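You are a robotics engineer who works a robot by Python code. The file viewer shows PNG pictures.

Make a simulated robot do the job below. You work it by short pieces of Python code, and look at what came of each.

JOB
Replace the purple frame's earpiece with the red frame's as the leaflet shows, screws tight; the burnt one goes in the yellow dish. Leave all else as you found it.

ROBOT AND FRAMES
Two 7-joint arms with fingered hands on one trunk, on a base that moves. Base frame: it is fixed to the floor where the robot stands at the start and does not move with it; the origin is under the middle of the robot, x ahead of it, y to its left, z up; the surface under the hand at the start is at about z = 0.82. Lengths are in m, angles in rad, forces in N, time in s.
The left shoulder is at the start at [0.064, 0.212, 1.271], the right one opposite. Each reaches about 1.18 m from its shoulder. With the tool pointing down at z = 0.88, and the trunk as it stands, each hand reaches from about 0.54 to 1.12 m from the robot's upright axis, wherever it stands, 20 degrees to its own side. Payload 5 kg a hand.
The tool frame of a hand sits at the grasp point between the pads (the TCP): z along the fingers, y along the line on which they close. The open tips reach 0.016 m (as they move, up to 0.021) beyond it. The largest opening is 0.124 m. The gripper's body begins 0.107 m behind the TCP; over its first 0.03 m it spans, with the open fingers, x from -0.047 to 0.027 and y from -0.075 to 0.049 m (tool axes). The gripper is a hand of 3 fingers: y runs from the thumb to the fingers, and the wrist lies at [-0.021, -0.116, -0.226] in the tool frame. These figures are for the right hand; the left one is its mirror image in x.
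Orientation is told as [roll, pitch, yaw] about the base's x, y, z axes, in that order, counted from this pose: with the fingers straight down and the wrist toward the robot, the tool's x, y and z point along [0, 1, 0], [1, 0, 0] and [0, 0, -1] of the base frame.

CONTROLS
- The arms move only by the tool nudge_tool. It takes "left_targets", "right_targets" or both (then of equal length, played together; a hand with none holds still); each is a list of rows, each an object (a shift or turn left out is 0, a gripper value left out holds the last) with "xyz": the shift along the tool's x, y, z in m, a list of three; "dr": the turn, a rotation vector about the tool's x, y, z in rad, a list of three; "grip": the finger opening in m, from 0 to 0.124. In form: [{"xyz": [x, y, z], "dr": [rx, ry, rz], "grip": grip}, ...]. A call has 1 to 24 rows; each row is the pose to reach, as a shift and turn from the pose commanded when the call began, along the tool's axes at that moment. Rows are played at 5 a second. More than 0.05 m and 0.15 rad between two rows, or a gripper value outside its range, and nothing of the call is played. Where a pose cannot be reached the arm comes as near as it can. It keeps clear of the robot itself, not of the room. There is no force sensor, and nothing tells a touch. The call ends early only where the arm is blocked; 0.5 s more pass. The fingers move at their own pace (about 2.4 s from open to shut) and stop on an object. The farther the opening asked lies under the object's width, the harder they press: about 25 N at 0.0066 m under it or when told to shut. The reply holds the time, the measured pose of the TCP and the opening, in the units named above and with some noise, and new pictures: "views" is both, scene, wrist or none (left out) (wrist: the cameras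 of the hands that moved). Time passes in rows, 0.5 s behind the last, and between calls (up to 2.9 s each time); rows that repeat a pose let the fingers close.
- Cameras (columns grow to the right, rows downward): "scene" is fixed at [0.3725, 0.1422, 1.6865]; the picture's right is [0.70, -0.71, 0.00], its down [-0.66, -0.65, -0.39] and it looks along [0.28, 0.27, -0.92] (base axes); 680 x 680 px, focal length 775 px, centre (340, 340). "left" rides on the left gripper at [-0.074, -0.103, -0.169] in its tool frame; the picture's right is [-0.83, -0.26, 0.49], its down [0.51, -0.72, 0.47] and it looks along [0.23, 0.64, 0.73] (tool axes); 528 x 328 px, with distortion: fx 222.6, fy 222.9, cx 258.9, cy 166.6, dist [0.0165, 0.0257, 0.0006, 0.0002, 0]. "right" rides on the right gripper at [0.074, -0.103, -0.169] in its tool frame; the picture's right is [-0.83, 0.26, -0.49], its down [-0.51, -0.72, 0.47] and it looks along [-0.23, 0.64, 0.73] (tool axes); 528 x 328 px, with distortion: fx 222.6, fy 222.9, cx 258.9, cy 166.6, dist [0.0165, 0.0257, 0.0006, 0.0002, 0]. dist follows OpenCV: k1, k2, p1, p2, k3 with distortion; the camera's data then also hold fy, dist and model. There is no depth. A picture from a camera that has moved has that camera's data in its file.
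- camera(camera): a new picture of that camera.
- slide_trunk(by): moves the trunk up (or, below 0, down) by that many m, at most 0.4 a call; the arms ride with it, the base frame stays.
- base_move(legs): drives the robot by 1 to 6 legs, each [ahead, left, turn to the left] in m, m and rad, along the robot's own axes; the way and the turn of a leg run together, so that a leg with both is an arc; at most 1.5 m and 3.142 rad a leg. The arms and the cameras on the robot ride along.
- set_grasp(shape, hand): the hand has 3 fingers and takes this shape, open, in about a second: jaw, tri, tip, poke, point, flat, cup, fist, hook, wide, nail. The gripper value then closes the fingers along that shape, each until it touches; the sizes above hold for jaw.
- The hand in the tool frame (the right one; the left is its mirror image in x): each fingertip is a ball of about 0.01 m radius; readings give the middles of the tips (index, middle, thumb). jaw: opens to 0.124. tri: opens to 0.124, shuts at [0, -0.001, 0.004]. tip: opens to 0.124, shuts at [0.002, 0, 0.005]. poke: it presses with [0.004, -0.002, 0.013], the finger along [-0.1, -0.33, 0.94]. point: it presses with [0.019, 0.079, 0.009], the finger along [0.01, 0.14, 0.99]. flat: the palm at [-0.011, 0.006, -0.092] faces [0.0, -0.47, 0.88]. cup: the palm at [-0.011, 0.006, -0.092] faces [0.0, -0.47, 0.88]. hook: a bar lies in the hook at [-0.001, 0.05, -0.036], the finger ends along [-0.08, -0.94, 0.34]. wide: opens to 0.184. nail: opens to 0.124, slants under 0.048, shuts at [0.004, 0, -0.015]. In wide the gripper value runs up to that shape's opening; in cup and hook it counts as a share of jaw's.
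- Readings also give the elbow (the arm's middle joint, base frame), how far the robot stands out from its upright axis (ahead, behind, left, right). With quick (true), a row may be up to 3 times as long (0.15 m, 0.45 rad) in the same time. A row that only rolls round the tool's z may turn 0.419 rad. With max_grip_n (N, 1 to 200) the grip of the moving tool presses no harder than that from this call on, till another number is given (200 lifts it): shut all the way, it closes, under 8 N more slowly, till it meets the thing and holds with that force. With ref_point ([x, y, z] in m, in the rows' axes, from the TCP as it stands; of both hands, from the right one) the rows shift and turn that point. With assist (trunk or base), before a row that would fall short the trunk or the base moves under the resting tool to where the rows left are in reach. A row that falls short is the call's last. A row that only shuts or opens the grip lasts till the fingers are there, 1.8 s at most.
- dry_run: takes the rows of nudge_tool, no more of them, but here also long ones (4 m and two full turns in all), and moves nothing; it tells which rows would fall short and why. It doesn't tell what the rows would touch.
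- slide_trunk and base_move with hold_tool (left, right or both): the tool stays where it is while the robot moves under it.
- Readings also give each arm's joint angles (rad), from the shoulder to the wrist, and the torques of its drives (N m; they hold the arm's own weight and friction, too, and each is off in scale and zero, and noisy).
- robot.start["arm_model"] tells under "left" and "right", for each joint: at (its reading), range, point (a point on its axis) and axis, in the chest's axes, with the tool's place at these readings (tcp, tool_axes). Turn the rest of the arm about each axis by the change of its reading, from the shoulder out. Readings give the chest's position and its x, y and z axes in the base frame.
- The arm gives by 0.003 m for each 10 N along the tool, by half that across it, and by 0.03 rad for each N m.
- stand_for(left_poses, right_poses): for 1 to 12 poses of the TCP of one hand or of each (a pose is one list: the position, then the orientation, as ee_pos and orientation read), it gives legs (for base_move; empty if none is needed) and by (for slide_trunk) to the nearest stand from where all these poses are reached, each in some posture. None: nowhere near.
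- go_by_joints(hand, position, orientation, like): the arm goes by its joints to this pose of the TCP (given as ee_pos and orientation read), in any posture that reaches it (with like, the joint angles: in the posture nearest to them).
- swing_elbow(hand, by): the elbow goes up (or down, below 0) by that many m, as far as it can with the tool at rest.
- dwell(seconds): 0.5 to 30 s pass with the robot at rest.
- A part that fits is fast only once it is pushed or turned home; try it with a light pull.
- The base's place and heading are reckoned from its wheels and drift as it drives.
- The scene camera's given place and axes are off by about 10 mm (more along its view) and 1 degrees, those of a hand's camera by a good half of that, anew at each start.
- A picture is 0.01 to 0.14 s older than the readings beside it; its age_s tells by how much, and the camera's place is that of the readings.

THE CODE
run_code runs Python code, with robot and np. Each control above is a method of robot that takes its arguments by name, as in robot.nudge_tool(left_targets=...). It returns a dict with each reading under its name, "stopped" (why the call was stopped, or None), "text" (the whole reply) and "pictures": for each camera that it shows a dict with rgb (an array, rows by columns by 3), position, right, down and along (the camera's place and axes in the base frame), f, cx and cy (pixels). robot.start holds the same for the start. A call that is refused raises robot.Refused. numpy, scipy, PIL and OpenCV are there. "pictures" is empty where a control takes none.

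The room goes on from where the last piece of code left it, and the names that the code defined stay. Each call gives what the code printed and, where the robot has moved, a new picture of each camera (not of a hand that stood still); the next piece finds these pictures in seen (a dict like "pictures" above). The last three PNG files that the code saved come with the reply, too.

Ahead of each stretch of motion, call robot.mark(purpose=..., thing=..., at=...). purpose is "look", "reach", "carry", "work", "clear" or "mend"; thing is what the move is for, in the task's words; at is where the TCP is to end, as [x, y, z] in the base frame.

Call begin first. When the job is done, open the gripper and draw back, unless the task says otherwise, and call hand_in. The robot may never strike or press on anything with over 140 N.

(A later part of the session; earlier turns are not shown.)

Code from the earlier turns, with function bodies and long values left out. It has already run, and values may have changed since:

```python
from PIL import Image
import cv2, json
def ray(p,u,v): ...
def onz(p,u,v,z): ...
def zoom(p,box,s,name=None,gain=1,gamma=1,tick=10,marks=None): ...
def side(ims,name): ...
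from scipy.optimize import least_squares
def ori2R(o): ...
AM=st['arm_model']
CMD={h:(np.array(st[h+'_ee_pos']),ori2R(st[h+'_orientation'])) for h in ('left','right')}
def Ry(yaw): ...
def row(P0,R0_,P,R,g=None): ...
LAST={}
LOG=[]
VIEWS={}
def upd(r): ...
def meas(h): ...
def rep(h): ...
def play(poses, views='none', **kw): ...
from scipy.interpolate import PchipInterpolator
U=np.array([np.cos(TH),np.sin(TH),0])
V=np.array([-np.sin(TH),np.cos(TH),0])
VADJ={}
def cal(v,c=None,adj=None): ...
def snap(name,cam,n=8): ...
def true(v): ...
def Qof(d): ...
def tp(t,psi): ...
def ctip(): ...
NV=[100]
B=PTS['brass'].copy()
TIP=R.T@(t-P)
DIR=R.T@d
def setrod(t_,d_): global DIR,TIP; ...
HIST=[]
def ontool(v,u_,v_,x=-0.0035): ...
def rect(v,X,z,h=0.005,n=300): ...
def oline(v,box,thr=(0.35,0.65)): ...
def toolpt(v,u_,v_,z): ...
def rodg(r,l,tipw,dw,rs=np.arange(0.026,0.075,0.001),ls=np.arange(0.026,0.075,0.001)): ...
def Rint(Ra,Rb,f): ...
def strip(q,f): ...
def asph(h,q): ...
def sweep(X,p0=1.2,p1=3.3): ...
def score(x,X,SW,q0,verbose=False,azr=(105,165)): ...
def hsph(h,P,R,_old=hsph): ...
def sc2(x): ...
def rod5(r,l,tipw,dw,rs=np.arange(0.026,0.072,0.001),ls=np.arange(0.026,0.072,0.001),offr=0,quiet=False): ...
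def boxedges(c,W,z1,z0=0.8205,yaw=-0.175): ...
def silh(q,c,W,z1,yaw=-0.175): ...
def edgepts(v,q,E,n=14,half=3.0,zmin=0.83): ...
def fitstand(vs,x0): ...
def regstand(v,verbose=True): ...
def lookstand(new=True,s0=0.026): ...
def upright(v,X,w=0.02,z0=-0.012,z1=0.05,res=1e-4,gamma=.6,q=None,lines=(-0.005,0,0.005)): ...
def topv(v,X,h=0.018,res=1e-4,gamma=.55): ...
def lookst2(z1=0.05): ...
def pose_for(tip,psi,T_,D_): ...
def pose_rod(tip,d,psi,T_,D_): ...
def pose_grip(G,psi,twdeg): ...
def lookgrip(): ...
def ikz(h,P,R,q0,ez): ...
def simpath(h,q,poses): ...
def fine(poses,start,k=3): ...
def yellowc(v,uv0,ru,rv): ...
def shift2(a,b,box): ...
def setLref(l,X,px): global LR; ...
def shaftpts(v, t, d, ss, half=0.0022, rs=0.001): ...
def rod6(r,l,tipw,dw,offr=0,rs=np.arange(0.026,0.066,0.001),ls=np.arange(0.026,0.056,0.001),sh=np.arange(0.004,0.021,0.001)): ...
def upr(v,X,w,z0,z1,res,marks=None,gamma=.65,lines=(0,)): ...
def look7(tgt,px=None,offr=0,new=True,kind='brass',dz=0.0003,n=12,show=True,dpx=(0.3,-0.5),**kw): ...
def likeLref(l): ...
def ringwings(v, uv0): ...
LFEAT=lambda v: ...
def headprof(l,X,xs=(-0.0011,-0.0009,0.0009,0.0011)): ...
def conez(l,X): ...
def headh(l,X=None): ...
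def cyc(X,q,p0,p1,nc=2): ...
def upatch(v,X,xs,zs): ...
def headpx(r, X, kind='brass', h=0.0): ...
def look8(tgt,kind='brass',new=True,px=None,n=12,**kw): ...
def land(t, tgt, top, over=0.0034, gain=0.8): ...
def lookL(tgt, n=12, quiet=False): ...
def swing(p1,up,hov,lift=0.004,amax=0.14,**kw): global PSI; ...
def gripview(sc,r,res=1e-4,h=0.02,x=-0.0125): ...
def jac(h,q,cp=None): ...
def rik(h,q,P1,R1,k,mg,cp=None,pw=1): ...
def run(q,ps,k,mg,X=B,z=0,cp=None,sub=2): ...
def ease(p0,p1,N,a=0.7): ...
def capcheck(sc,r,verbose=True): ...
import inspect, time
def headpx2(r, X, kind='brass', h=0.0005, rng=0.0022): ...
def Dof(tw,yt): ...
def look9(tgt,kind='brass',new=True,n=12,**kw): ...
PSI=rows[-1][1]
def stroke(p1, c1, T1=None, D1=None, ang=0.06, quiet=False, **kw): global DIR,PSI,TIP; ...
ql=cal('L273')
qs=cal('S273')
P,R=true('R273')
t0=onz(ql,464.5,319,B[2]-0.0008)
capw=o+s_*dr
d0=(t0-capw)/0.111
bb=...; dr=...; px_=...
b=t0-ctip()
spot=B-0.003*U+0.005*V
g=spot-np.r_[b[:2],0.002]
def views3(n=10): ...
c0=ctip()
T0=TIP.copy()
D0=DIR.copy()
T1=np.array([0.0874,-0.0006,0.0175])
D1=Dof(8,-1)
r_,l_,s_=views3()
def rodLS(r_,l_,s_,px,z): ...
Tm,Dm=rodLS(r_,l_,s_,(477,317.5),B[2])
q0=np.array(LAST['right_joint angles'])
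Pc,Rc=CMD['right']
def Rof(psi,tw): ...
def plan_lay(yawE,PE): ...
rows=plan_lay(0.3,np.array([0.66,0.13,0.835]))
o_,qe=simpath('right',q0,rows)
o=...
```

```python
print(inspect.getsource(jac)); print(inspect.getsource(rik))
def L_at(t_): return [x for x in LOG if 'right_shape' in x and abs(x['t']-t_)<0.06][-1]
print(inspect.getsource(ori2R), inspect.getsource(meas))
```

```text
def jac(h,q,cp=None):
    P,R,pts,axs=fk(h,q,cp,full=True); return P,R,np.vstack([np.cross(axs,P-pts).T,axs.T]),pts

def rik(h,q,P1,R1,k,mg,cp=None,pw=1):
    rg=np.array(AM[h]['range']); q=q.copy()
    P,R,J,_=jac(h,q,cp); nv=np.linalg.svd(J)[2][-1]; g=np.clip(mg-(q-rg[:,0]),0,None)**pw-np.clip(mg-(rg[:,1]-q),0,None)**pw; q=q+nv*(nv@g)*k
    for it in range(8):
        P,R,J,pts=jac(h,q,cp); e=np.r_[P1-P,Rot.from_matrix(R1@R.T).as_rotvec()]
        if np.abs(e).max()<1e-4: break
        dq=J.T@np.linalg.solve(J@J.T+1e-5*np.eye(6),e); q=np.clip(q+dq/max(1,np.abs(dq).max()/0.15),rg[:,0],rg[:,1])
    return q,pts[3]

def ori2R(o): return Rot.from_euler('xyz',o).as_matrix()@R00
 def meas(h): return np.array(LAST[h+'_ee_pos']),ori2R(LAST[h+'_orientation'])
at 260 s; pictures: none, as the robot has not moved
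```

```python
def fkq(h,q,cp,C):
    m=AM[h]; R=np.eye(3);t=np.zeros(3);pts=np.zeros((7,3));axs=np.zeros((7,3)); A=AXS[h]; Pp=PNT[h]
    for i in range(7):
        pts[i]=R@Pp[i]+t; axs[i]=R@A[i]; Ri=cv2.Rodrigues(A[i]*(q[i]-m['at'][i]))[0]; t=R@(Pp[i]-Ri@Pp[i])+t; R=R@Ri
    return cp+C@(R@np.array(m['tcp'])+t),C@R@np.array(m['tool_axes']).T,cp+pts@C.T,axs@C.T
AXS={h:np.array(AM[h]['axis'])/np.linalg.norm(AM[h]['axis'],axis=1)[:,None] for h in('left','right')}; PNT={h:np.array(AM[h]['point']) for h in AXS}
def wik(h,q,P1,R1,par,cp,C):
    w,k,mg=np.exp(par[:7]),par[7],par[8]; rg=np.array(AM[h]['range']); q=q.copy(); Wi=1/w
    for it in range(8):
        P,R,pts,axs=fkq(h,q,cp,C); J=np.vstack([np.cross(axs,P-pts).T,axs.T]); e=np.r_[P1-P,cv2.Rodrigues(R1@R.T)[0].ravel()]
        if it and np.abs(e).max()<3e-4: break
        G=(J*Wi).T@np.linalg.inv((J*Wi)@J.T+1e-5*np.eye(6)); dq=G@e
        if it==0:
            g=k*(np.clip(mg-(q-rg[:,0]),0,None)-np.clip(mg-(rg[:,1]-q),0,None)); dq=dq+g-G@(J@g)
        q=np.clip(q+dq/max(1,np.abs(dq).max()/0.2),rg[:,0],rg[:,1])
    return q,pts[3],np.abs(e).max()
pairs=[(137.6,140.3),(140.3,143.0),(143.0,147.9),(169.3,172.0),(194.1,196.5),(205.4,206.9),(206.9,208.9),(213.0,215.2),(218.4,220.0),(220.0,222.3),(223.8,224.6),(224.6,225.4),(225.4,228.0),(228.0,230.8),(230.8,235.8),(244.0,245.9),(249.0,250.6),(250.6,255.7),(256.9,260.0),(161.0,165.7),(148.8,151.9)]
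def simpair(a,b,par):
    A,B_=L_at(a),L_at(b); cp=np.array(A['chest position']); C=np.array(A['chest axes']).T; qa,qb=np.array(A['right_joint angles']),np.array(B_['right_joint angles'])
    Pa,Ra,_,_=fkq('right',qa,cp,C); Pb,Rb,pb,_=fkq('right',qb,cp,C); N=max(2,int(round((b-a-0.4)*5))); q=qa
    for f in np.arange(1,N+1)/N: q,el,_=wik('right',q,Pa+(Pb-Pa)*f,Rint(Ra,Rb,f),par,cp,C)
    return el[2]-pb[3][2]
t_=time.time(); par0=np.r_[np.zeros(7),0.3,0.4]
print(np.round([simpair(a,b,par0) for a,b in pairs],3),time.time()-t_)
s=least_squares(lambda p:np.r_[np.array([simpair(a,b,p) for a,b in pairs])/0.005,p[:7]*0.7],par0,loss='soft_l1',diff_step=None,x_scale=np.r_[np.ones(7),.1,.1],max_nfev=14,jac='2-point')
PAR=s.x; print(np.round(PAR,2),np.round(s.fun[:-7]*0.005,3),time.time()-t_)
```

```text
[ 0.001  0.002  0.003 -0.002  0.225  0.    -0.001 -0.002 -0.001  0.004  0.01   0.022  0.064 -0.001 -0.065 -0.002  0.002  0.01   0.015  0.155 -0.009] 0.7741055488586426
[ 0.2   0.63  0.08 -0.   -0.23 -0.25 -0.41  0.54  0.51] [-0.003  0.003  0.002 -0.005  0.22  -0.002 -0.002 -0.01  -0.002 -0.009 -0.021 -0.005  0.031 -0.02  -0.065 -0.005  0.006 -0.002  0.004  0.004  0.001] 71.7506091594696
at 260 s; pictures: none, as the robot has not moved
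```

```python
def simw(h,rows,par,q=None,cp=None,C=None):
    q=np.array(LAST[h+'_joint angles']) if q is None else q; cp=np.array(LAST['chest position']) if cp is None else cp; C=np.array(LAST['chest axes']).T if C is None else C; out=[]
    for x in rows:
        q,el,e=wik(h,q,x[0],x[1],par,cp,C); out.append(np.r_[q,el[2],e])
    return np.array(out)
def keyrows(K_,amax=0.125,dmax=0.012,a=0.8):
    X=np.array([np.r_[p,y,np.radians(w)] for p,y,w in K_]); dd=np.hypot(np.diff(X[:,3]),np.diff(X[:,4]))/amax; dd=np.maximum(dd,np.linalg.norm(np.diff(X[:,:3],axis=0),axis=1)/dmax); s=np.r_[0,np.cumsum(dd)]; f=PchipInterpolator(s,X)
    N=int(s[-1]*1.1)+1; u=np.arange(1,N+1)/N; e=a*u+(1-a)*(3*u*u-2*u**3)
    return [(x[:3],Rof(x[3],np.degrees(x[4])),None) for x in f(e*s[-1])]
Pc,Rc=CMD['right']
for tw in (8,3):
    K_=[(Pc,3.28,8),(Pc+[0.002,0,0.012],3.22,8),(Pc+[0.008,-0.004,0.014],2.4,tw),(np.array([0.56,0.265,0.95]),1.5,12),(np.array([0.62,0.21,0.925]),0.7,45),(np.array([0.665,0.17,0.86]),0.1,84)]
    rows=keyrows(K_); o1=simw('right',rows,par0); o2=simw('right',rows,PAR); print(tw,len(rows))
    for x,a,b in list(zip(rows,o1,o2))[::2]: print(np.round(x[0],3),np.round(a,2),np.round(b[4:],2),'tipz %.3f'%(x[0]+x[1]@Tm)[2])
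```

```text
8 34
[0.534 0.294 0.936] [ 1.53 -0.   -2.32  1.07 -2.78 -1.28  2.49  1.28  0.  ] [-2.79 -1.28  2.5   1.28  0.  ] tipz 0.849
[0.536 0.294 0.938] [ 1.56  0.05 -2.33  1.2  -2.68 -1.12  2.43  1.29  0.  ] [-2.7  -1.11  2.44  1.29  0.  ] tipz 0.851
[0.537 0.293 0.939] [ 1.55  0.14 -2.27  1.37 -2.56 -0.88  2.32  1.29  0.  ] [-2.56 -0.88  2.32  1.29  0.  ] tipz 0.852
[0.538 0.292 0.939] [ 1.46  0.26 -2.13  1.55 -2.42 -0.58  2.13  1.25  0.  ] [-2.38 -0.59  2.11  1.26  0.  ] tipz 0.852
[0.54 0.29 0.94] [ 1.21  0.37 -1.83  1.68 -2.26 -0.24  1.82  1.16  0.  ] [-2.13 -0.27  1.71  1.17  0.  ] tipz 0.852
[0.543 0.287 0.942] [ 0.71  0.35 -1.26  1.77 -2.35  0.17  1.53  1.    0.  ] [-2.18  0.22  1.3   0.98  0.  ] tipz 0.854
[0.548 0.281 0.945] [ 0.34  0.15 -0.91  1.83 -2.72  0.4   1.52  0.92  0.  ] [-2.68  0.41  1.46  0.91  0.  ] tipz 0.858
[0.554 0.273 0.949] [ 0.04 -0.17 -0.64  1.85 -2.86  0.5   1.26  0.91  0.03] [-2.86  0.5   1.26  0.91  0.03] tipz 0.861
[0.561 0.264 0.95 ] [-0.19 -0.4  -0.45  1.83 -2.86  0.46  0.9   0.96  0.05] [-2.86  0.45  1.    0.95  0.05] tipz 0.863
[0.573 0.252 0.947] [-0.3  -0.4  -0.33  1.85 -2.86  0.43  0.84  0.97  0.16] [-2.86  0.42  1.11  0.96  0.13] tipz 0.860
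[0.589 0.238 0.942] [-0.32 -0.4  -0.21  1.9  -2.86  0.49  0.91  0.97  0.27] [-2.86  0.49  1.39  0.97  0.31] tipz 0.857
[0.605 0.223 0.934] [-0.24 -0.4  -0.11  1.93 -2.86  0.59  1.16  0.96  0.33] [-2.86  0.67  1.88  0.96  0.64] tipz 0.854
[0.62  0.21  0.925] [-0.13 -0.4  -0.07  1.92 -2.86  0.71  1.56  0.94  0.35] [-2.86  1.05  2.52  0.94  0.95] tipz 0.852
[0.632 0.199 0.914] [-0.03 -0.4  -0.14  1.9  -2.86  0.87  2.08  0.94  0.53] [-2.86  1.52  3.    0.95  0.54] tipz 0.850
[0.643 0.19  0.901] [ 0.17 -0.4  -0.38  1.86 -2.86  1.19  2.81  0.94  0.87] [-2.86  1.51  3.    0.98  0.68] tipz 0.846
[0.652 0.181 0.885] [ 0.46 -0.18 -0.68  1.74 -2.86  1.44  3.    0.95  0.68] [-2.86  1.45  3.    0.97  0.75] tipz 0.841
[0.661 0.173 0.868] [ 0.42 -0.2  -0.59  1.7  -2.86  1.37  3.    0.94  0.71] [-2.86  1.37  3.    0.95  0.76] tipz 0.836
3 34
[0.534 0.294 0.936] [ 1.53 -0.   -2.32  1.07 -2.78 -1.28  2.49  1.28  0.  ] [-2.79 -1.28  2.5   1.28  0.  ] tipz 0.849
[0.536 0.294 0.938] [ 1.55  0.05 -2.32  1.2  -2.68 -1.12  2.43  1.29  0.  ] [-2.7  -1.12  2.43  1.28  0.  ] tipz 0.851
[0.537 0.293 0.939] [ 1.53  0.15 -2.26  1.36 -2.56 -0.9   2.29  1.28  0.  ] [-2.56 -0.9   2.29  1.28  0.  ] tipz 0.852
[0.538 0.292 0.939] [ 1.42  0.26 -2.11  1.52 -2.42 -0.62  2.07  1.24  0.  ] [-2.37 -0.64  2.04  1.24  0.  ] tipz 0.852
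[0.54 0.29 0.94] [ 1.18  0.37 -1.83  1.65 -2.26 -0.33  1.74  1.15  0.  ] [-2.13 -0.37  1.64  1.17  0.  ] tipz 0.853
[0.543 0.287 0.941] [ 0.71  0.36 -1.29  1.75 -2.23  0.06  1.36  1.    0.  ] [-1.87  0.16  0.91  0.97  0.  ] tipz 0.855
[0.548 0.281 0.945] [ 0.3   0.13 -0.87  1.82 -2.59  0.35  1.32  0.91  0.  ] [-2.53  0.37  1.22  0.91  0.  ] tipz 0.858
[0.553 0.273 0.949] [ 0.04 -0.16 -0.65  1.84 -2.86  0.46  1.23  0.91  0.01] [-2.86  0.46  1.23  0.91  0.01] tipz 0.861
[0.561 0.264 0.95 ] [-0.19 -0.4  -0.45  1.83 -2.86  0.46  0.9   0.95  0.05] [-2.86  0.45  1.    0.95  0.05] tipz 0.863
[0.572 0.253 0.947] [-0.3  -0.4  -0.33  1.86 -2.86  0.45  0.87  0.97  0.16] [-2.86  0.44  1.15  0.96  0.16] tipz 0.861
[0.588 0.238 0.942] [-0.32 -0.4  -0.22  1.9  -2.86  0.51  0.95  0.97  0.26] [-2.86  0.52  1.44  0.97  0.36] tipz 0.857
[0.605 0.223 0.934] [-0.24 -0.4  -0.12  1.92 -2.86  0.6   1.19  0.96  0.33] [-2.86  0.7   1.93  0.96  0.68] tipz 0.854
[0.62  0.21  0.925] [-0.14 -0.4  -0.08  1.92 -2.86  0.71  1.58  0.95  0.35] [-2.86  1.09  2.55  0.94  0.96] tipz 0.852
[0.632 0.2   0.915] [-0.04 -0.4  -0.15  1.9  -2.86  0.87  2.1   0.94  0.54] [-2.86  1.53  3.    0.95  0.54] tipz 0.850
[0.642 0.19  0.901] [ 0.18 -0.4  -0.39  1.86 -2.86  1.2   2.83  0.94  0.88] [-2.86  1.51  3.    0.98  0.68] tipz 0.846
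[0.652 0.181 0.885] [ 0.47 -0.18 -0.69  1.74 -2.86  1.44  3.    0.95  0.68] [-2.86  1.45  3.    0.97  0.75] tipz 0.841
[0.661 0.173 0.868] [ 0.42 -0.2  -0.59  1.7  -2.86  1.37  3.    0.94  0.71] [-2.86  1.37  3.    0.95  0.76] tipz 0.836
at 260 s; pictures: none, as the robot has not moved
```

```python
def dryfull(h,poses):
    P0,R0_=CMD[h]; return robot.dry_run(**{h+'_targets':[row(P0,R0_,x[0],x[1]) for x in poses]})
K_=[(Pc,3.28,8),(Pc+[0.002,0,0.012],3.22,8),(Pc+[0.008,-0.004,0.014],2.4,6),(np.array([0.56,0.265,0.95]),1.3,12)]
rows=keyrows(K_); r=dryfull('right',rows); print(len(rows),{k:v for k,v in r.items()})
qa=np.array(L_at(230.8)['right_joint angles']); A=L_at(230.8); cp=np.array(A['chest position']); C=np.array(A['chest axes']).T
Pa,Ra,_,_=fkq('right',qa,cp,C); Pb,Rb,_,_=fkq('right',np.array(L_at(235.8)['right_joint angles']),cp,C)
print(np.round(simw('right',[(Pa+(Pb-Pa)*f+[0,0,0.004],Rint(Ra,Rb,f)) for f in np.arange(1,19)/18],par0,qa,cp,C),2))
```

```text
19 {'stopped': None, 'text': "right hand would fall short: row 15, 16, 17, 18, 19 (row 15: the arm would meet the robot's body; short by 0.003 m and 0.087 rad; another posture of the arm reaches the last pose; with assist the robot looks for a place from which the rows are in reach)\nright fingertips at the last pose, as now bent (base frame): [[0.565, 0.272, 0.939], [0.571, 0.272, 0.964], [0.561, 0.252, 0.952]]", 'right hand would fall short': "row 15, 16, 17, 18, 19 (row 15: the arm would meet the robot's body; short by 0.003 m and 0.087 rad; another posture of the arm reaches the last pose; with assist the robot looks for a place from which the rows are in reach)", 'right fingertips at the last pose, as now bent (base frame)': [[0.565, 0.272, 0.939], [0.571, 0.272, 0.964], [0.561, 0.252, 0.952]], 'pictures':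 {}}
[[ 2.07  0.09 -2.37  1.49 -2.55 -1.11  2.35  1.28  0.  ]
 [ 2.05  0.14 -2.33  1.58 -2.49 -0.97  2.3   1.27  0.  ]
 [ 2.03  0.2  -2.28  1.67 -2.43 -0.83  2.23  1.26  0.  ]
 [ 1.98  0.26 -2.22  1.74 -2.37 -0.68  2.15  1.24  0.  ]
 [ 1.91  0.32 -2.13  1.81 -2.28 -0.53  2.03  1.21  0.  ]
 [ 1.79  0.39 -2.    1.88 -2.18 -0.37  1.87  1.16  0.  ]
 [ 1.59  0.45 -1.79  1.94 -2.08 -0.16  1.65  1.08  0.  ]
 [ 1.23  0.45 -1.42  1.99 -2.1   0.14  1.46  0.96  0.  ]
 [ 0.96  0.38 -1.18  2.03 -2.33  0.33  1.5   0.88  0.  ]
 [ 0.79  0.29 -1.05  2.06 -2.54  0.44  1.54  0.84  0.  ]
 [ 0.65  0.2  -0.96  2.08 -2.72  0.51  1.56  0.81  0.  ]
 [ 0.51  0.08 -0.89  2.08 -2.86  0.56  1.52  0.79  0.  ]
 [ 0.32 -0.1  -0.77  2.08 -2.86  0.6   1.28  0.79  0.03]
 [ 0.12 -0.3  -0.69  2.07 -2.86  0.58  1.    0.83  0.04]
 [-0.03 -0.4  -0.66  2.05 -2.86  0.52  0.8   0.87  0.04]
 [-0.14 -0.4  -0.65  2.03 -2.86  0.42  0.69  0.89  0.1 ]
 [-0.24 -0.4  -0.66  2.   -2.86  0.31  0.58  0.91  0.16]
 [-0.31 -0.4  -0.67  1.97 -2.86  0.19  0.49  0.93  0.21]]
at 260 s; pictures: scene
```

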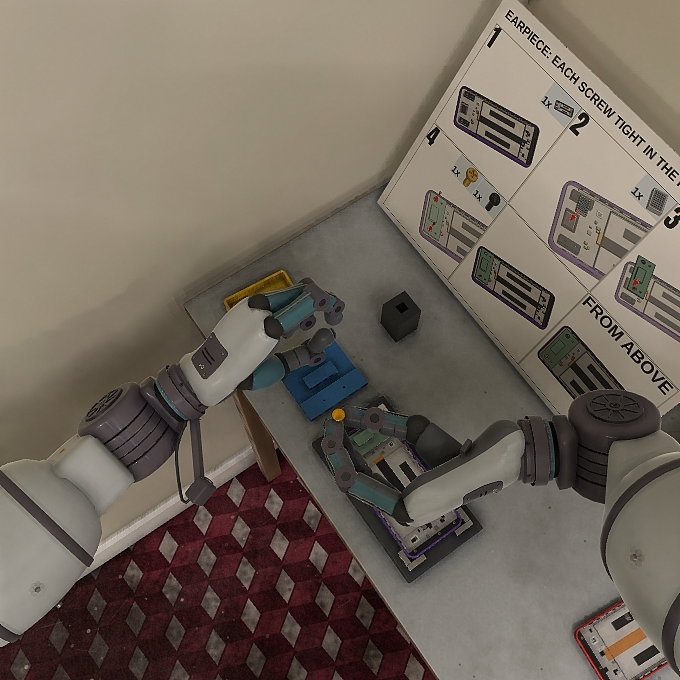

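```python
cpN=np.array(LAST['chest position']); CN=np.array(LAST['chest axes']).T
def setelb(h,q,ez,cp=None,C=None):
    cp=cpN if cp is None else cp; C=CN if C is None else C; P,R,_,_=fkq(h,q,cp,C); rg=np.array(AM[h]['range'])
    def f(x):
        p,r,pts,_=fkq(h,x,cp,C); return np.r_[(p-P)*10,cv2.Rodrigues(r@R.T)[0].ravel()*3,(pts[3][2]-ez)*10,0.002*(x-q)]
    return least_squares(f,q,bounds=(rg[:,0],rg[:,1])).x
q0=np.array(LAST['right_joint angles'])
for ez in (1.30,1.33,1.36,1.39):
    q1=setelb('right',q0,ez)
    for tw in (8,4):
        K_=[(Pc,3.28,8),(Pc+[0.002,0,0.012],3.22,8),(Pc+[0.004,0,0.014],2.4,tw),(np.array([0.55,0.275,0.95]),1.5,10),(np.array([0.62,0.21,0.925]),0.7,45),(np.array([0.665,0.17,0.86]),0.1,84)]
        rows=keyrows(K_); 
        for par in (par0,PAR):
            o=simw('right',rows,par,q1); print(ez,tw,np.round(q1,2),'min|q6| %.2f'%np.abs(o[:,5]).min(),'max step %.2f'%np.abs(np.diff(o[:,:7],axis=0)).max(),'elbow min %.2f'%o[:,7].min(),'end',np.round(o[-1],2))
```

```text
1.3 8 [ 1.59 -0.13 -2.57  0.99 -2.55 -1.43  2.4 ] min|q6| 0.00 max step 0.39 elbow min 0.90 end [ 0.37 -0.26 -0.51  1.7  -2.86  1.32  3.    0.94  0.68]
1.3 8 [ 1.59 -0.13 -2.57  0.99 -2.55 -1.43  2.4 ] min|q6| 0.00 max step 0.37 elbow min 0.90 end [ 0.43 -0.16 -0.6   1.67 -2.86  1.32  3.    0.94  0.75]
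1.3 4 [ 1.59 -0.13 -2.57  0.99 -2.55 -1.43  2.4 ] min|q6| 0.11 max step 0.40 elbow min 0.90 end [ 0.37 -0.25 -0.51  1.7  -2.86  1.32  3.    0.94  0.68]
1.3 4 [ 1.59 -0.13 -2.57  0.99 -2.55 -1.43  2.4 ] min|q6| 0.15 max step 0.50 elbow min 0.90 end [ 0.43 -0.16 -0.6   1.67 -2.86  1.32  3.    0.94  0.75]
1.33 8 [ 1.63 -0.12 -2.57  1.07 -2.54 -1.37  2.39] min|q6| 0.00 max step 0.39 elbow min 0.90 end [ 0.37 -0.26 -0.51  1.7  -2.86  1.32  3.    0.94  0.68]
1.33 8 [ 1.63 -0.12 -2.57  1.07 -2.54 -1.37  2.39] min|q6| 0.00 max step 0.37 elbow min 0.90 end [ 0.43 -0.16 -0.6   1.67 -2.86  1.32  3.    0.94  0.75]
1.33 4 [ 1.63 -0.12 -2.57  1.07 -2.54 -1.37  2.39] min|q6| 0.12 max step 0.40 elbow min 0.90 end [ 0.37 -0.25 -0.51  1.7  -2.86  1.32  3.    0.94  0.68]
1.33 4 [ 1.63 -0.12 -2.57  1.07 -2.54 -1.37  2.39] min|q6| 0.15 max step 0.50 elbow min 0.90 end [ 0.43 -0.16 -0.6   1.67 -2.86  1.32  3.    0.94  0.75]
1.36 8 [ 1.67 -0.1  -2.57  1.14 -2.53 -1.32  2.38] min|q6| 0.00 max step 0.39 elbow min 0.90 end [ 0.37 -0.26 -0.51  1.7  -2.86  1.32  3.    0.94  0.68]
1.36 8 [ 1.67 -0.1  -2.57  1.14 -2.53 -1.32  2.38] min|q6| 0.00 max step 0.37 elbow min 0.90 end [ 0.43 -0.16 -0.6   1.67 -2.86  1.32  3.    0.94  0.75]
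1.36 4 [ 1.67 -0.1  -2.57  1.14 -2.53 -1.32  2.38] min|q6| 0.12 max step 0.40 elbow min 0.90 end [ 0.37 -0.25 -0.51  1.7  -2.86  1.32  3.    0.94  0.68]
1.36 4 [ 1.67 -0.1  -2.57  1.14 -2.53 -1.32  2.38] min|q6| 0.15 max step 0.50 elbow min 0.90 end [ 0.43 -0.16 -0.6   1.67 -2.86  1.32  3.    0.94  0.75]
1.39 8 [ 1.72 -0.09 -2.57  1.2  -2.53 -1.27  2.37] min|q6| 0.00 max step 0.39 elbow min 0.90 end [ 0.37 -0.26 -0.51  1.7  -2.86  1.32  3.    0.94  0.68]
1.39 8 [ 1.72 -0.09 -2.57  1.2  -2.53 -1.27  2.37] min|q6| 0.00 max step 0.37 elbow min 0.90 end [ 0.43 -0.16 -0.6   1.67 -2.86  1.32  3.    0.94  0.75]
1.39 4 [ 1.72 -0.09 -2.57  1.2  -2.53 -1.27  2.37] min|q6| 0.12 max step 0.40 elbow min 0.90 end [ 0.37 -0.25 -0.51  1.7  -2.86  1.32  3.    0.94  0.68]
1.39 4 [ 1.72 -0.09 -2.57  1.2  -2.53 -1.27  2.37] min|q6| 0.15 max step 0.50 elbow min 0.90 end [ 0.43 -0.16 -0.6   1.67 -2.86  1.32  3.    0.94  0.75]
at 260 s; pictures: none, as the robot has not moved
```

```python
def setq3(h,q,v,cp=None,C=None):
    cp=cpN if cp is None else cp; C=CN if C is None else C; P,R,_,_=fkq(h,q,cp,C); rg=np.array(AM[h]['range'])
    for vv_ in np.linspace(q[2],v,6)[1:]:
        def f(x):
            p,r,pts,_=fkq(h,x,cp,C); return np.r_[(p-P)*10,cv2.Rodrigues(r@R.T)[0].ravel()*3,x[2]-vv_]
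        q=least_squares(f,q,bounds=(rg[:,0],rg[:,1])).x
    return q,fkq(h,q,cp,C)[2][3]
for ps in (2.95,2.75):
  for v3 in (-2.3,-2.4,-2.5):
    r1=keyrows([(Pc,3.28,8),(Pc+[0.002,0,0.010],3.22,8),(Pc+[0.003,0,0.012],ps,6)]); o=simw('right',r1,par0); qa=o[-1,:7]; q1,el=setq3('right',qa,v3)
    K_=[(Pc+[0.003,0,0.012],ps,6),(Pc+[0.005,0,0.014],2.3,5),(np.array([0.55,0.275,0.95]),1.5,10),(np.array([0.62,0.21,0.925]),0.7,45),(np.array([0.665,0.17,0.86]),0.1,84)]
    rows=keyrows(K_); print(ps,v3,np.round(o[-1],2),'->',np.round(q1,2),'elbow %.3f'%el[2])
    for par in (par0,PAR):
        o=simw('right',rows,par,q1); print('    min|q6| %.2f'%np.abs(o[:,5]).min(),'max step %.2f'%np.abs(np.diff(o[:,:7],axis=0)).max(),'elbow min %.2f'%o[:,7].min(),'end',np.round(o[-1],2))
```

```text
2.95 -2.3 [ 1.53  0.13 -2.27  1.33 -2.6  -0.94  2.32  1.28  0.  ] -> [ 1.55  0.11 -2.3   1.33 -2.56 -0.95  2.3 ] elbow 1.285
    min|q6| 0.06 max step 0.38 elbow min 0.90 end [ 0.37 -0.26 -0.51  1.7  -2.86  1.32  3.    0.94  0.68]
    min|q6| 0.12 max step 0.46 elbow min 0.90 end [ 0.43 -0.16 -0.6   1.67 -2.86  1.32  3.    0.94  0.75]
2.95 -2.4 [ 1.53  0.13 -2.27  1.33 -2.6  -0.94  2.32  1.28  0.  ] -> [ 1.6   0.07 -2.4   1.33 -2.43 -1.    2.23] elbow 1.306
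    min|q6| 0.10 max step 0.44 elbow min 0.90 end [ 0.37 -0.26 -0.51  1.7  -2.86  1.32  3.    0.94  0.68]
    min|q6| 0.15 max step 0.52 elbow min 0.90 end [ 0.43 -0.16 -0.6   1.67 -2.86  1.32  3.    0.94  0.75]
2.95 -2.5 [ 1.53  0.13 -2.27  1.33 -2.6  -0.94  2.32  1.28  0.  ] -> [ 1.64  0.01 -2.5   1.33 -2.3  -1.06  2.16] elbow 1.326
    min|q6| 0.22 max step 0.57 elbow min 0.99 end [ 0.69 -0.02 -0.88  1.5  -0.09 -1.48  0.74  0.99  0.  ]
    min|q6| 0.19 max step 0.64 elbow min 1.02 end [ 0.81  0.07 -1.05  1.5   0.05 -1.48  0.9   1.02  0.  ]
2.75 -2.3 [ 1.48  0.22 -2.18  1.48 -2.47 -0.7   2.18  1.26  0.  ] -> [ 1.55  0.16 -2.3   1.48 -2.29 -0.77  2.07] elbow 1.288
    min|q6| 0.02 max step 0.40 elbow min 0.90 end [ 0.37 -0.26 -0.51  1.7  -2.86  1.32  3.    0.94  0.68]
    min|q6| 0.15 max step 0.51 elbow min 1.02 end [ 0.81  0.07 -1.05  1.5   0.05 -1.48  0.9   1.02  0.  ]
2.75 -2.4 [ 1.48  0.22 -2.18  1.48 -2.47 -0.7   2.18  1.26  0.  ] -> [ 1.61  0.11 -2.4   1.48 -2.16 -0.83  2.  ] elbow 1.312
    min|q6| 0.32 max step 0.39 elbow min 1.00 end [ 0.72  0.01 -0.92  1.5  -0.05 -1.48  0.78  1.    0.  ]
    min|q6| 0.35 max step 0.37 elbow min 1.03 end [ 0.85  0.09 -1.1   1.5   0.1  -1.48  0.95  1.03  0.  ]
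2.75 -2.5 [ 1.48  0.22 -2.18  1.48 -2.47 -0.7   2.18  1.26  0.  ] -> [ 1.66  0.05 -2.5   1.48 -2.03 -0.91  1.94] elbow 1.335
    min|q6| 0.51 max step 0.28 elbow min 1.02 end [ 0.81  0.07 -1.05  1.5   0.05 -1.48  0.9   1.02  0.  ]
    min|q6| 0.46 max step 0.31 elbow min 1.04 end [ 0.89  0.11 -1.16  1.5   0.14 -1.47  1.    1.04  0.  ]
at 260 s; pictures: none, as the robot has not moved
```

```python
robot.mark(purpose='mend',thing='screwdriver',at=[0.665,0.17,0.86])
Pc,Rc=CMD['right']; setrod(Tm,Dof(8,0))
r1=[(Pc+[0,0,0.005],Rc,None)]+keyrows([(Pc+[0,0,0.005],3.28,8),(Pc+[0.002,0,0.012],3.22,8),(Pc+[0.003,0,0.014],2.75,6)])
r=play({'right':r1}); PSI=2.75; rep('right')
qa=np.array(LAST['right_joint angles']); q1,el=setq3('right',qa,-2.5); by=float(el[2]-fkq('right',qa,cpN,CN)[2][3][2]); print('by',by)
r=upd(robot.swing_elbow(hand='right',by=round(by,3))); rep('right'); print(r['text'][-300:])
K_=[(Pc+[0.003,0,0.014],2.75,6),(Pc+[0.005,0,0.016],2.3,5),(np.array([0.55,0.275,0.952]),1.5,10),(np.array([0.62,0.21,0.925]),0.7,45),(np.array([0.665,0.17,0.86]),0.1,84)]
rows=keyrows(K_); print(len(rows)); print(dryfull('right',rows[:24])['text']); o=simw('right',rows,par0); print(np.round(o[::3],2))
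r_,l_,s_=views3(6); side([zoom(VIEWS[l_],(330,20,528,328),2.5,gamma=.7,tick=20),zoom(VIEWS[s_],(315,385,385,460),9,gamma=.7)],'a.png')
```

```text
right t 261.6 pos [0.5358 0.2945 0.9409] ori [-1.464, 0.0, 2.751] err mm [0.6 0.3 1.3] rot mrad [-2.  1.  1.] gap 0.0015 elbow [0.458, -0.296, 1.2516] 
   q [1.459, 0.241, -2.135, 1.487, -2.546, -0.675, 2.231] tau [42.51, -0.67, 17.23, 1.77, 0.8, -1.54, 0.23] stopped None
by 0.0879503280010161
right t 263.0 pos [0.5368 0.2943 0.9412] ori [-1.465, -0.002, 2.753] err mm [1.6 0.1 1.6] rot mrad [-0.  2.  3.] gap 0.0015 elbow [0.4818, -0.2076, 1.3429] 
   q [1.681, 0.033, -2.52, 1.489, -2.005, -0.925, 1.936] tau [43.22, 0.94, 14.2, -2.62, 0.65, -1.71, 0.31] stopped None
 0.31]
right_elbow: [0.4818, -0.2076, 1.3429]
trunk travel left (down, up): [-0.562, 0.001]
robot x, y, heading: [0.0013, 0.0012, 0.0]
stands out: [0.647, 0.26, 0.56, 0.293]
chest position: [-0.0153, -0.0003, 1.3799]
chest axes: [[0.9923, 0.0, -0.1235], [0.0, 1.0, 0.0001], [0.1235, -0.0001, 0.9923]]
29
every row is in reach
right fingertips at the last pose, as now bent (base frame): [[0.648, 0.201, 0.893], [0.658, 0.181, 0.904], [0.633, 0.184, 0.9]]
[[ 1.64  0.1  -2.44  1.55 -1.95 -0.82  1.83  1.32  0.  ]
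 [ 1.44  0.26 -2.16  1.7  -1.58 -0.55  1.3   1.24  0.  ]
 [ 1.33  0.25 -2.06  1.81 -0.94 -0.73  0.64  1.19  0.  ]
 [ 1.26  0.17 -2.01  1.84 -0.62 -1.1   0.39  1.16  0.  ]
 [ 1.18  0.08 -1.9   1.8  -0.45 -1.39  0.31  1.13  0.  ]
 [ 1.12  0.05 -1.73  1.72 -0.27 -1.54  0.34  1.11  0.  ]
 [ 1.06  0.04 -1.54  1.64 -0.1  -1.6   0.43  1.09  0.  ]
 [ 1.    0.03 -1.38  1.57 -0.01 -1.63  0.56  1.08  0.  ]
 [ 0.93  0.04 -1.23  1.52  0.04 -1.59  0.71  1.06  0.  ]
 [ 0.86  0.07 -1.11  1.5   0.07 -1.51  0.87  1.03  0.  ]]
at 263 s; pictures: scene, right, a.png
```

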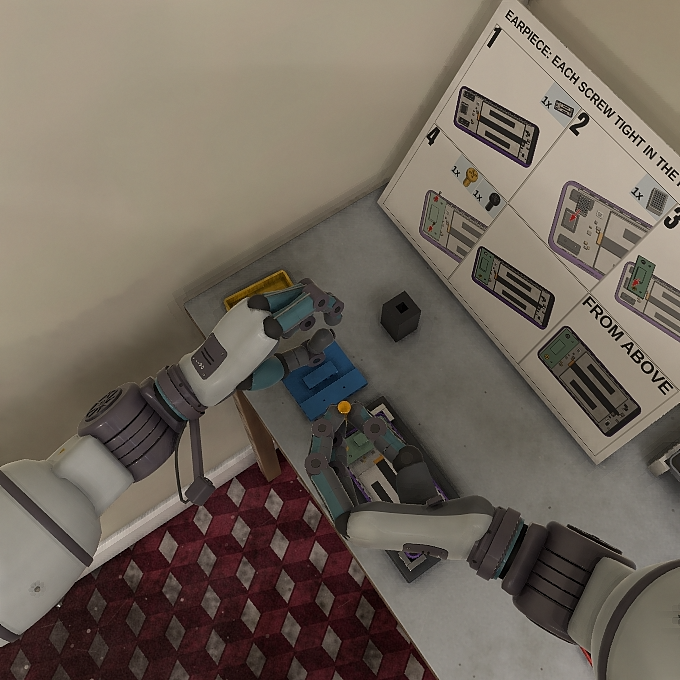

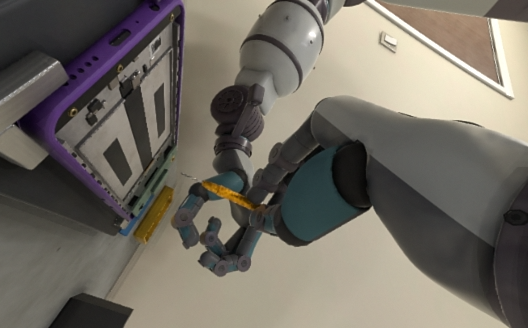

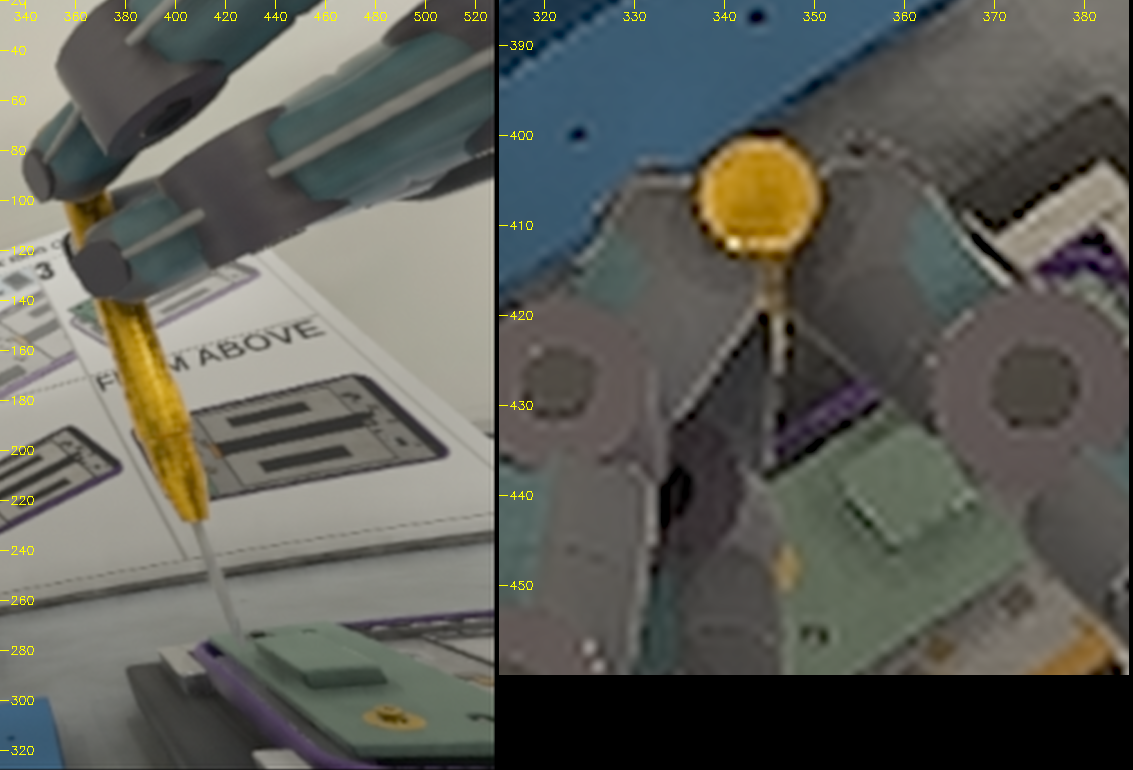

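```python
robot.mark(purpose='mend',thing='screwdriver',at=[0.665,0.17,0.84])
K_=[(Pc+[0.003,0,0.014],2.75,6),(Pc+[0.005,0,0.016],2.3,5),(np.array([0.55,0.275,0.952]),1.5,10),(np.array([0.62,0.21,0.925]),0.7,45),(np.array([0.662,0.172,0.865]),0.1,86),(np.array([0.665,0.17,0.841]),0.0,94)]
rows=keyrows(K_); print(len(rows),np.round([ (x[0]+x[1]@Tm)[2] for x in rows],3))
n_=(len(rows)+1)//2
r=play({'right':rows[:n_]}); rep('right')
if not r['stopped'] and LAST['right_joint angles'][4]>-1.2: r=play({'right':rows[n_:]}); rep('right')
r_,l_,s_=views3(6); side([zoom(VIEWS[r_],(120,120,330,280),4,gamma=.7,tick=20),zoom(VIEWS[s_],(420,340,600,500),4,gamma=.7,tick=20)],'a.png')
```

```text
31 [0.853 0.853 0.854 0.854 0.855 0.856 0.858 0.86  0.862 0.864 0.865 0.865 0.864 0.862 0.86  0.858 0.856 0.854 0.853 0.852 0.852 0.851 0.85  0.849 0.848 0.847
 0.845 0.843 0.84  0.831 0.818]
right t 266.6 pos [0.5828 0.2432 0.9446] ori [-1.135, 0.004, 1.055] err mm [-0.7  0.7  2.1] rot mrad [-3.  2. -2.] gap 0.0013 elbow [0.3761, -0.204, 1.0737] 
   q [1.018, 0.058, -1.627, 1.724, -0.332, -1.511, 0.232] tau [32.36, -10.01, 15.65, 9.04, -1.49, 0.38, 0.47] stopped None
right t 269.9 pos [0.666  0.1708 0.8427] ori [-0.071, 0.0, -0.001] err mm [1.  0.8 1.7] rot mrad [-1.  0. -1.] gap 0.0013 elbow [0.2888, -0.1879, 0.9919] 
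   q [0.719, 0.005, -0.939, 1.466, -0.07, -1.477, 0.908] tau [34.86, -11.03, 9.44, 12.94, -0.92, 0.91, 0.41] stopped None
at 270 s; pictures: scene, right, a.png
```

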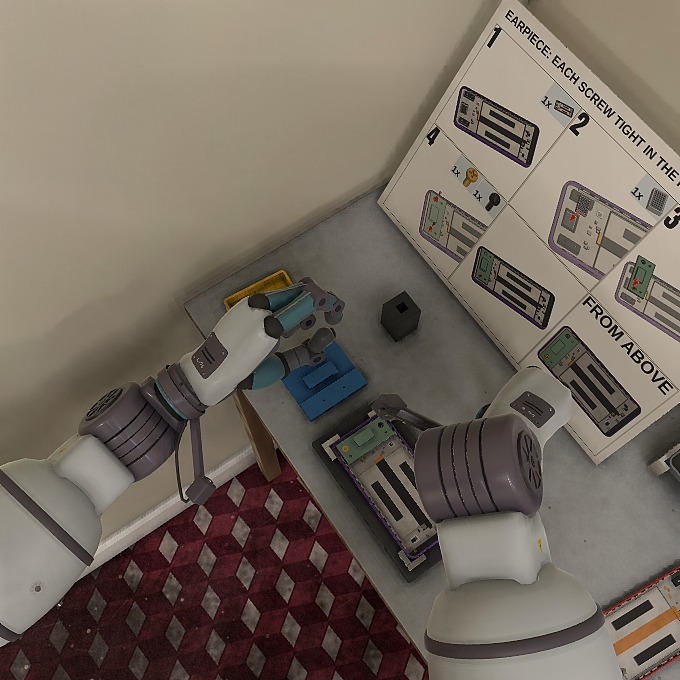

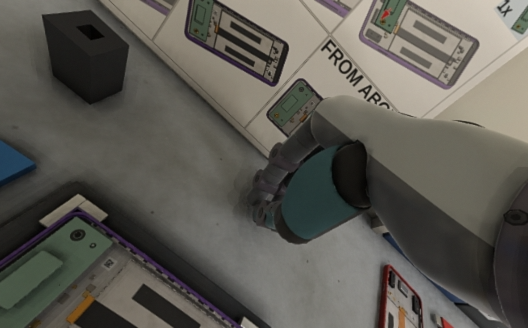

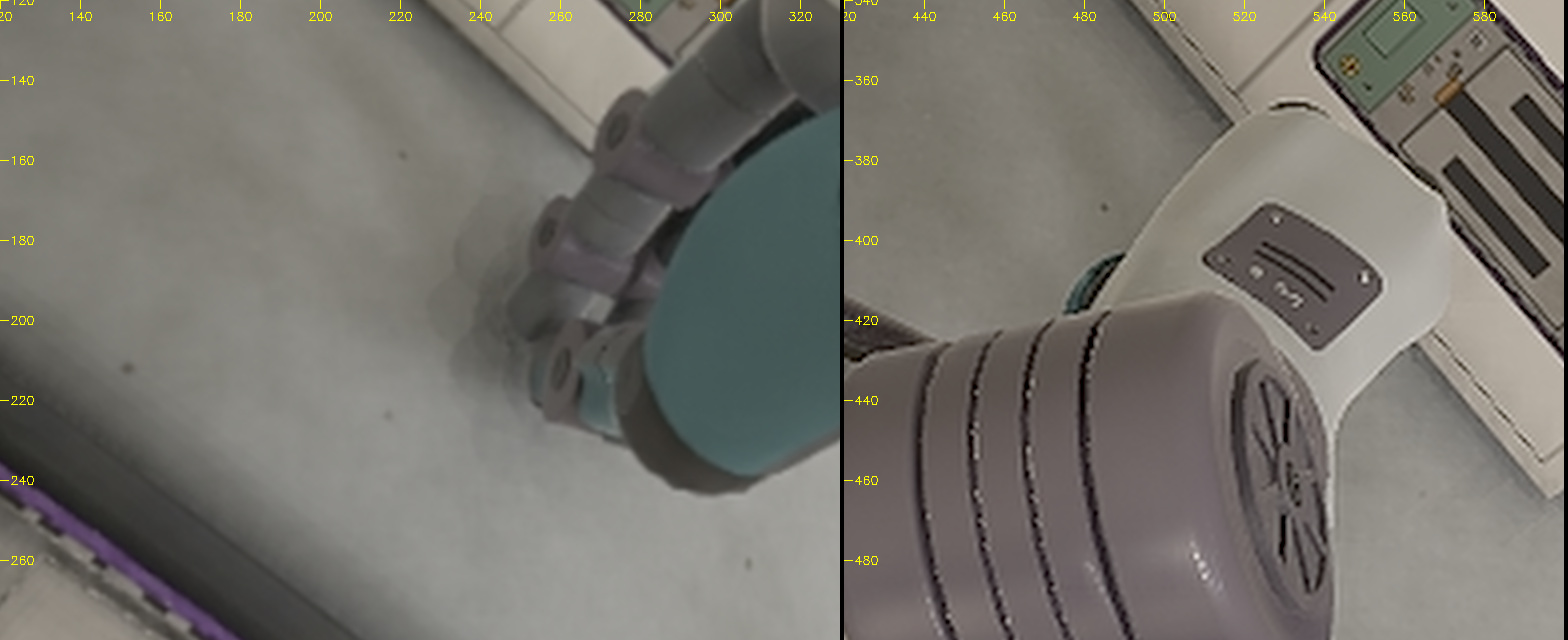

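```python
print(LAST['right_fingertips'],LAST['right_finger_gap'])
for x in LOG[-4:]: print(x['t'],x['right_finger_gap'],x['right_fingertips'])
Image.fromarray(zoom(VIEWS[l_],(0,0,528,328),2.2,gamma=.7,tick=50)).save('a.png')
Image.fromarray(zoom(VIEWS[r_],(0,0,528,328),2.2,gamma=.7,tick=50)).save('b.png')
Image.fromarray(zoom(VIEWS[s_],(150,250,680,680),2.2,gamma=.7,tick=50)).save('c.png')
```

```text
[[0.0114, 0.0055, 0.0047], [-0.0127, 0.0041, 0.0034], [0.0001, -0.0073, 0.0013]] 0.0013
261.6 0.0015 [[0.0123, 0.0076, 0.0051], [-0.0126, 0.0086, 0.0048], [-0.0003, -0.0128, 0.0031]]
263.0 0.0015 [[0.0123, 0.0076, 0.0051], [-0.0126, 0.0086, 0.0048], [-0.0003, -0.0128, 0.0031]]
266.6 0.0013 [[0.0114, 0.0055, 0.0047], [-0.0127, 0.0041, 0.0034], [0.0001, -0.0073, 0.0013]]
269.9 0.0013 [[0.0114, 0.0055, 0.0047], [-0.0127, 0.0041, 0.0034], [0.0001, -0.0073, 0.0013]]
at 270 s; pictures: a.png, b.png, c.png
```

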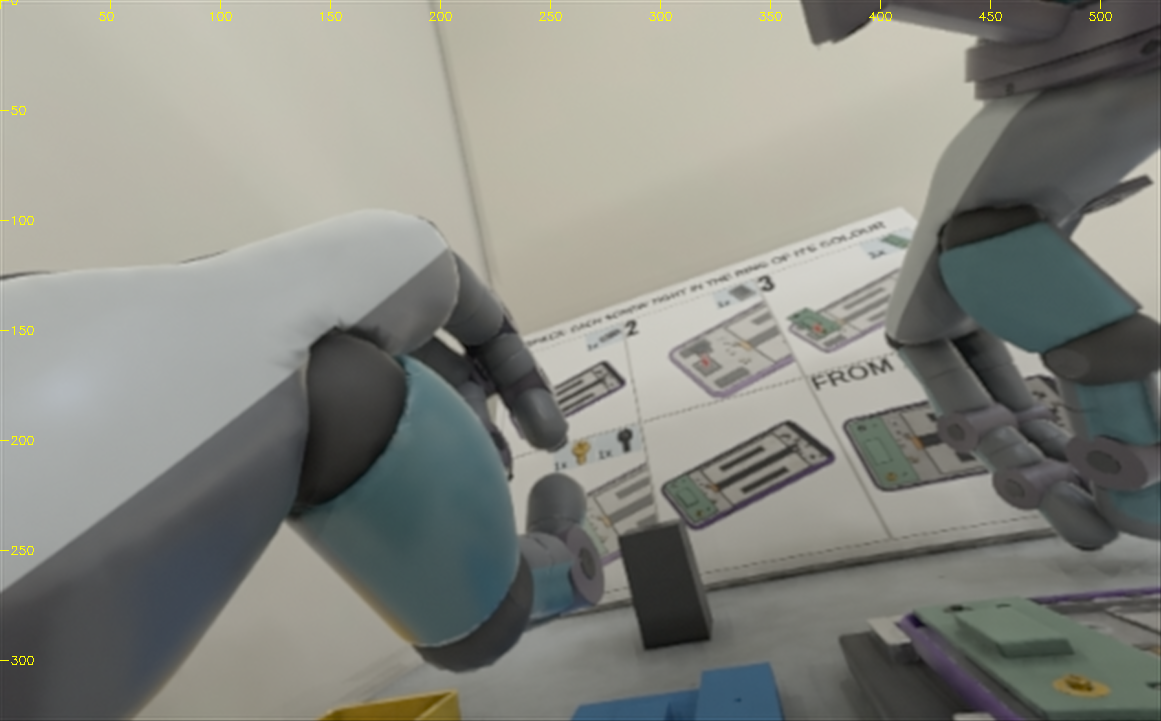

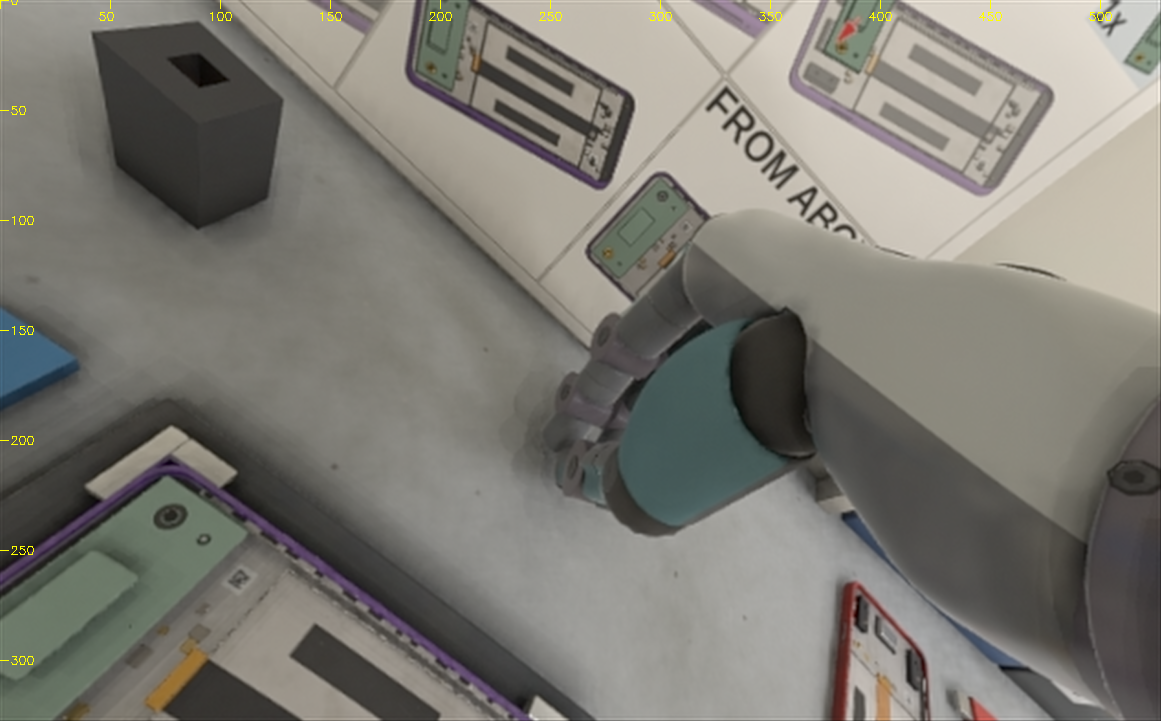

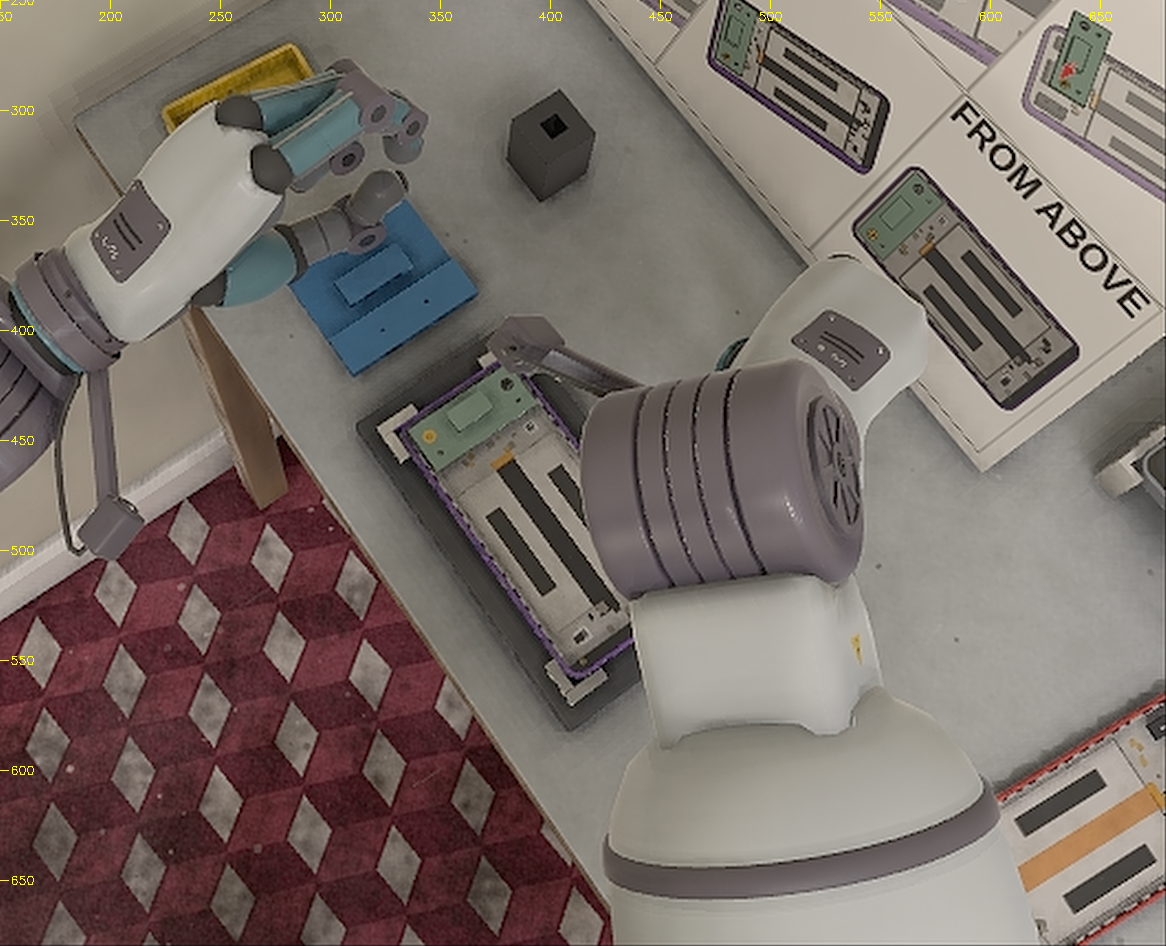

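```python
snap('S277','scene',16); A=VIEWS['S277']['fl']; 
def orange_(f): return np.clip((f[...,0]-f[...,2])/(f.mean(2)+10)-0.45,0,1)*np.clip((f[...,1]-f[...,2])/(f.mean(2)+10)-0.15,0,1)
O=orange_(A); B0=VIEWS['S270']['fl']; D=np.abs(cv2.GaussianBlur(A-B0,(0,0),0.8)).max(2)
Image.fromarray(np.hstack([np.clip(O*1500,0,255),np.clip(D*6,0,255)]).astype(np.uint8)).save('a.png')
side([zoom(VIEWS['S270'],(270,440,350,540),7,gamma=.6),zoom(VIEWS['S277'],(270,440,350,540),7,gamma=.6)],'b.png')
```

```text
at 270 s; pictures: a.png, b.png
```

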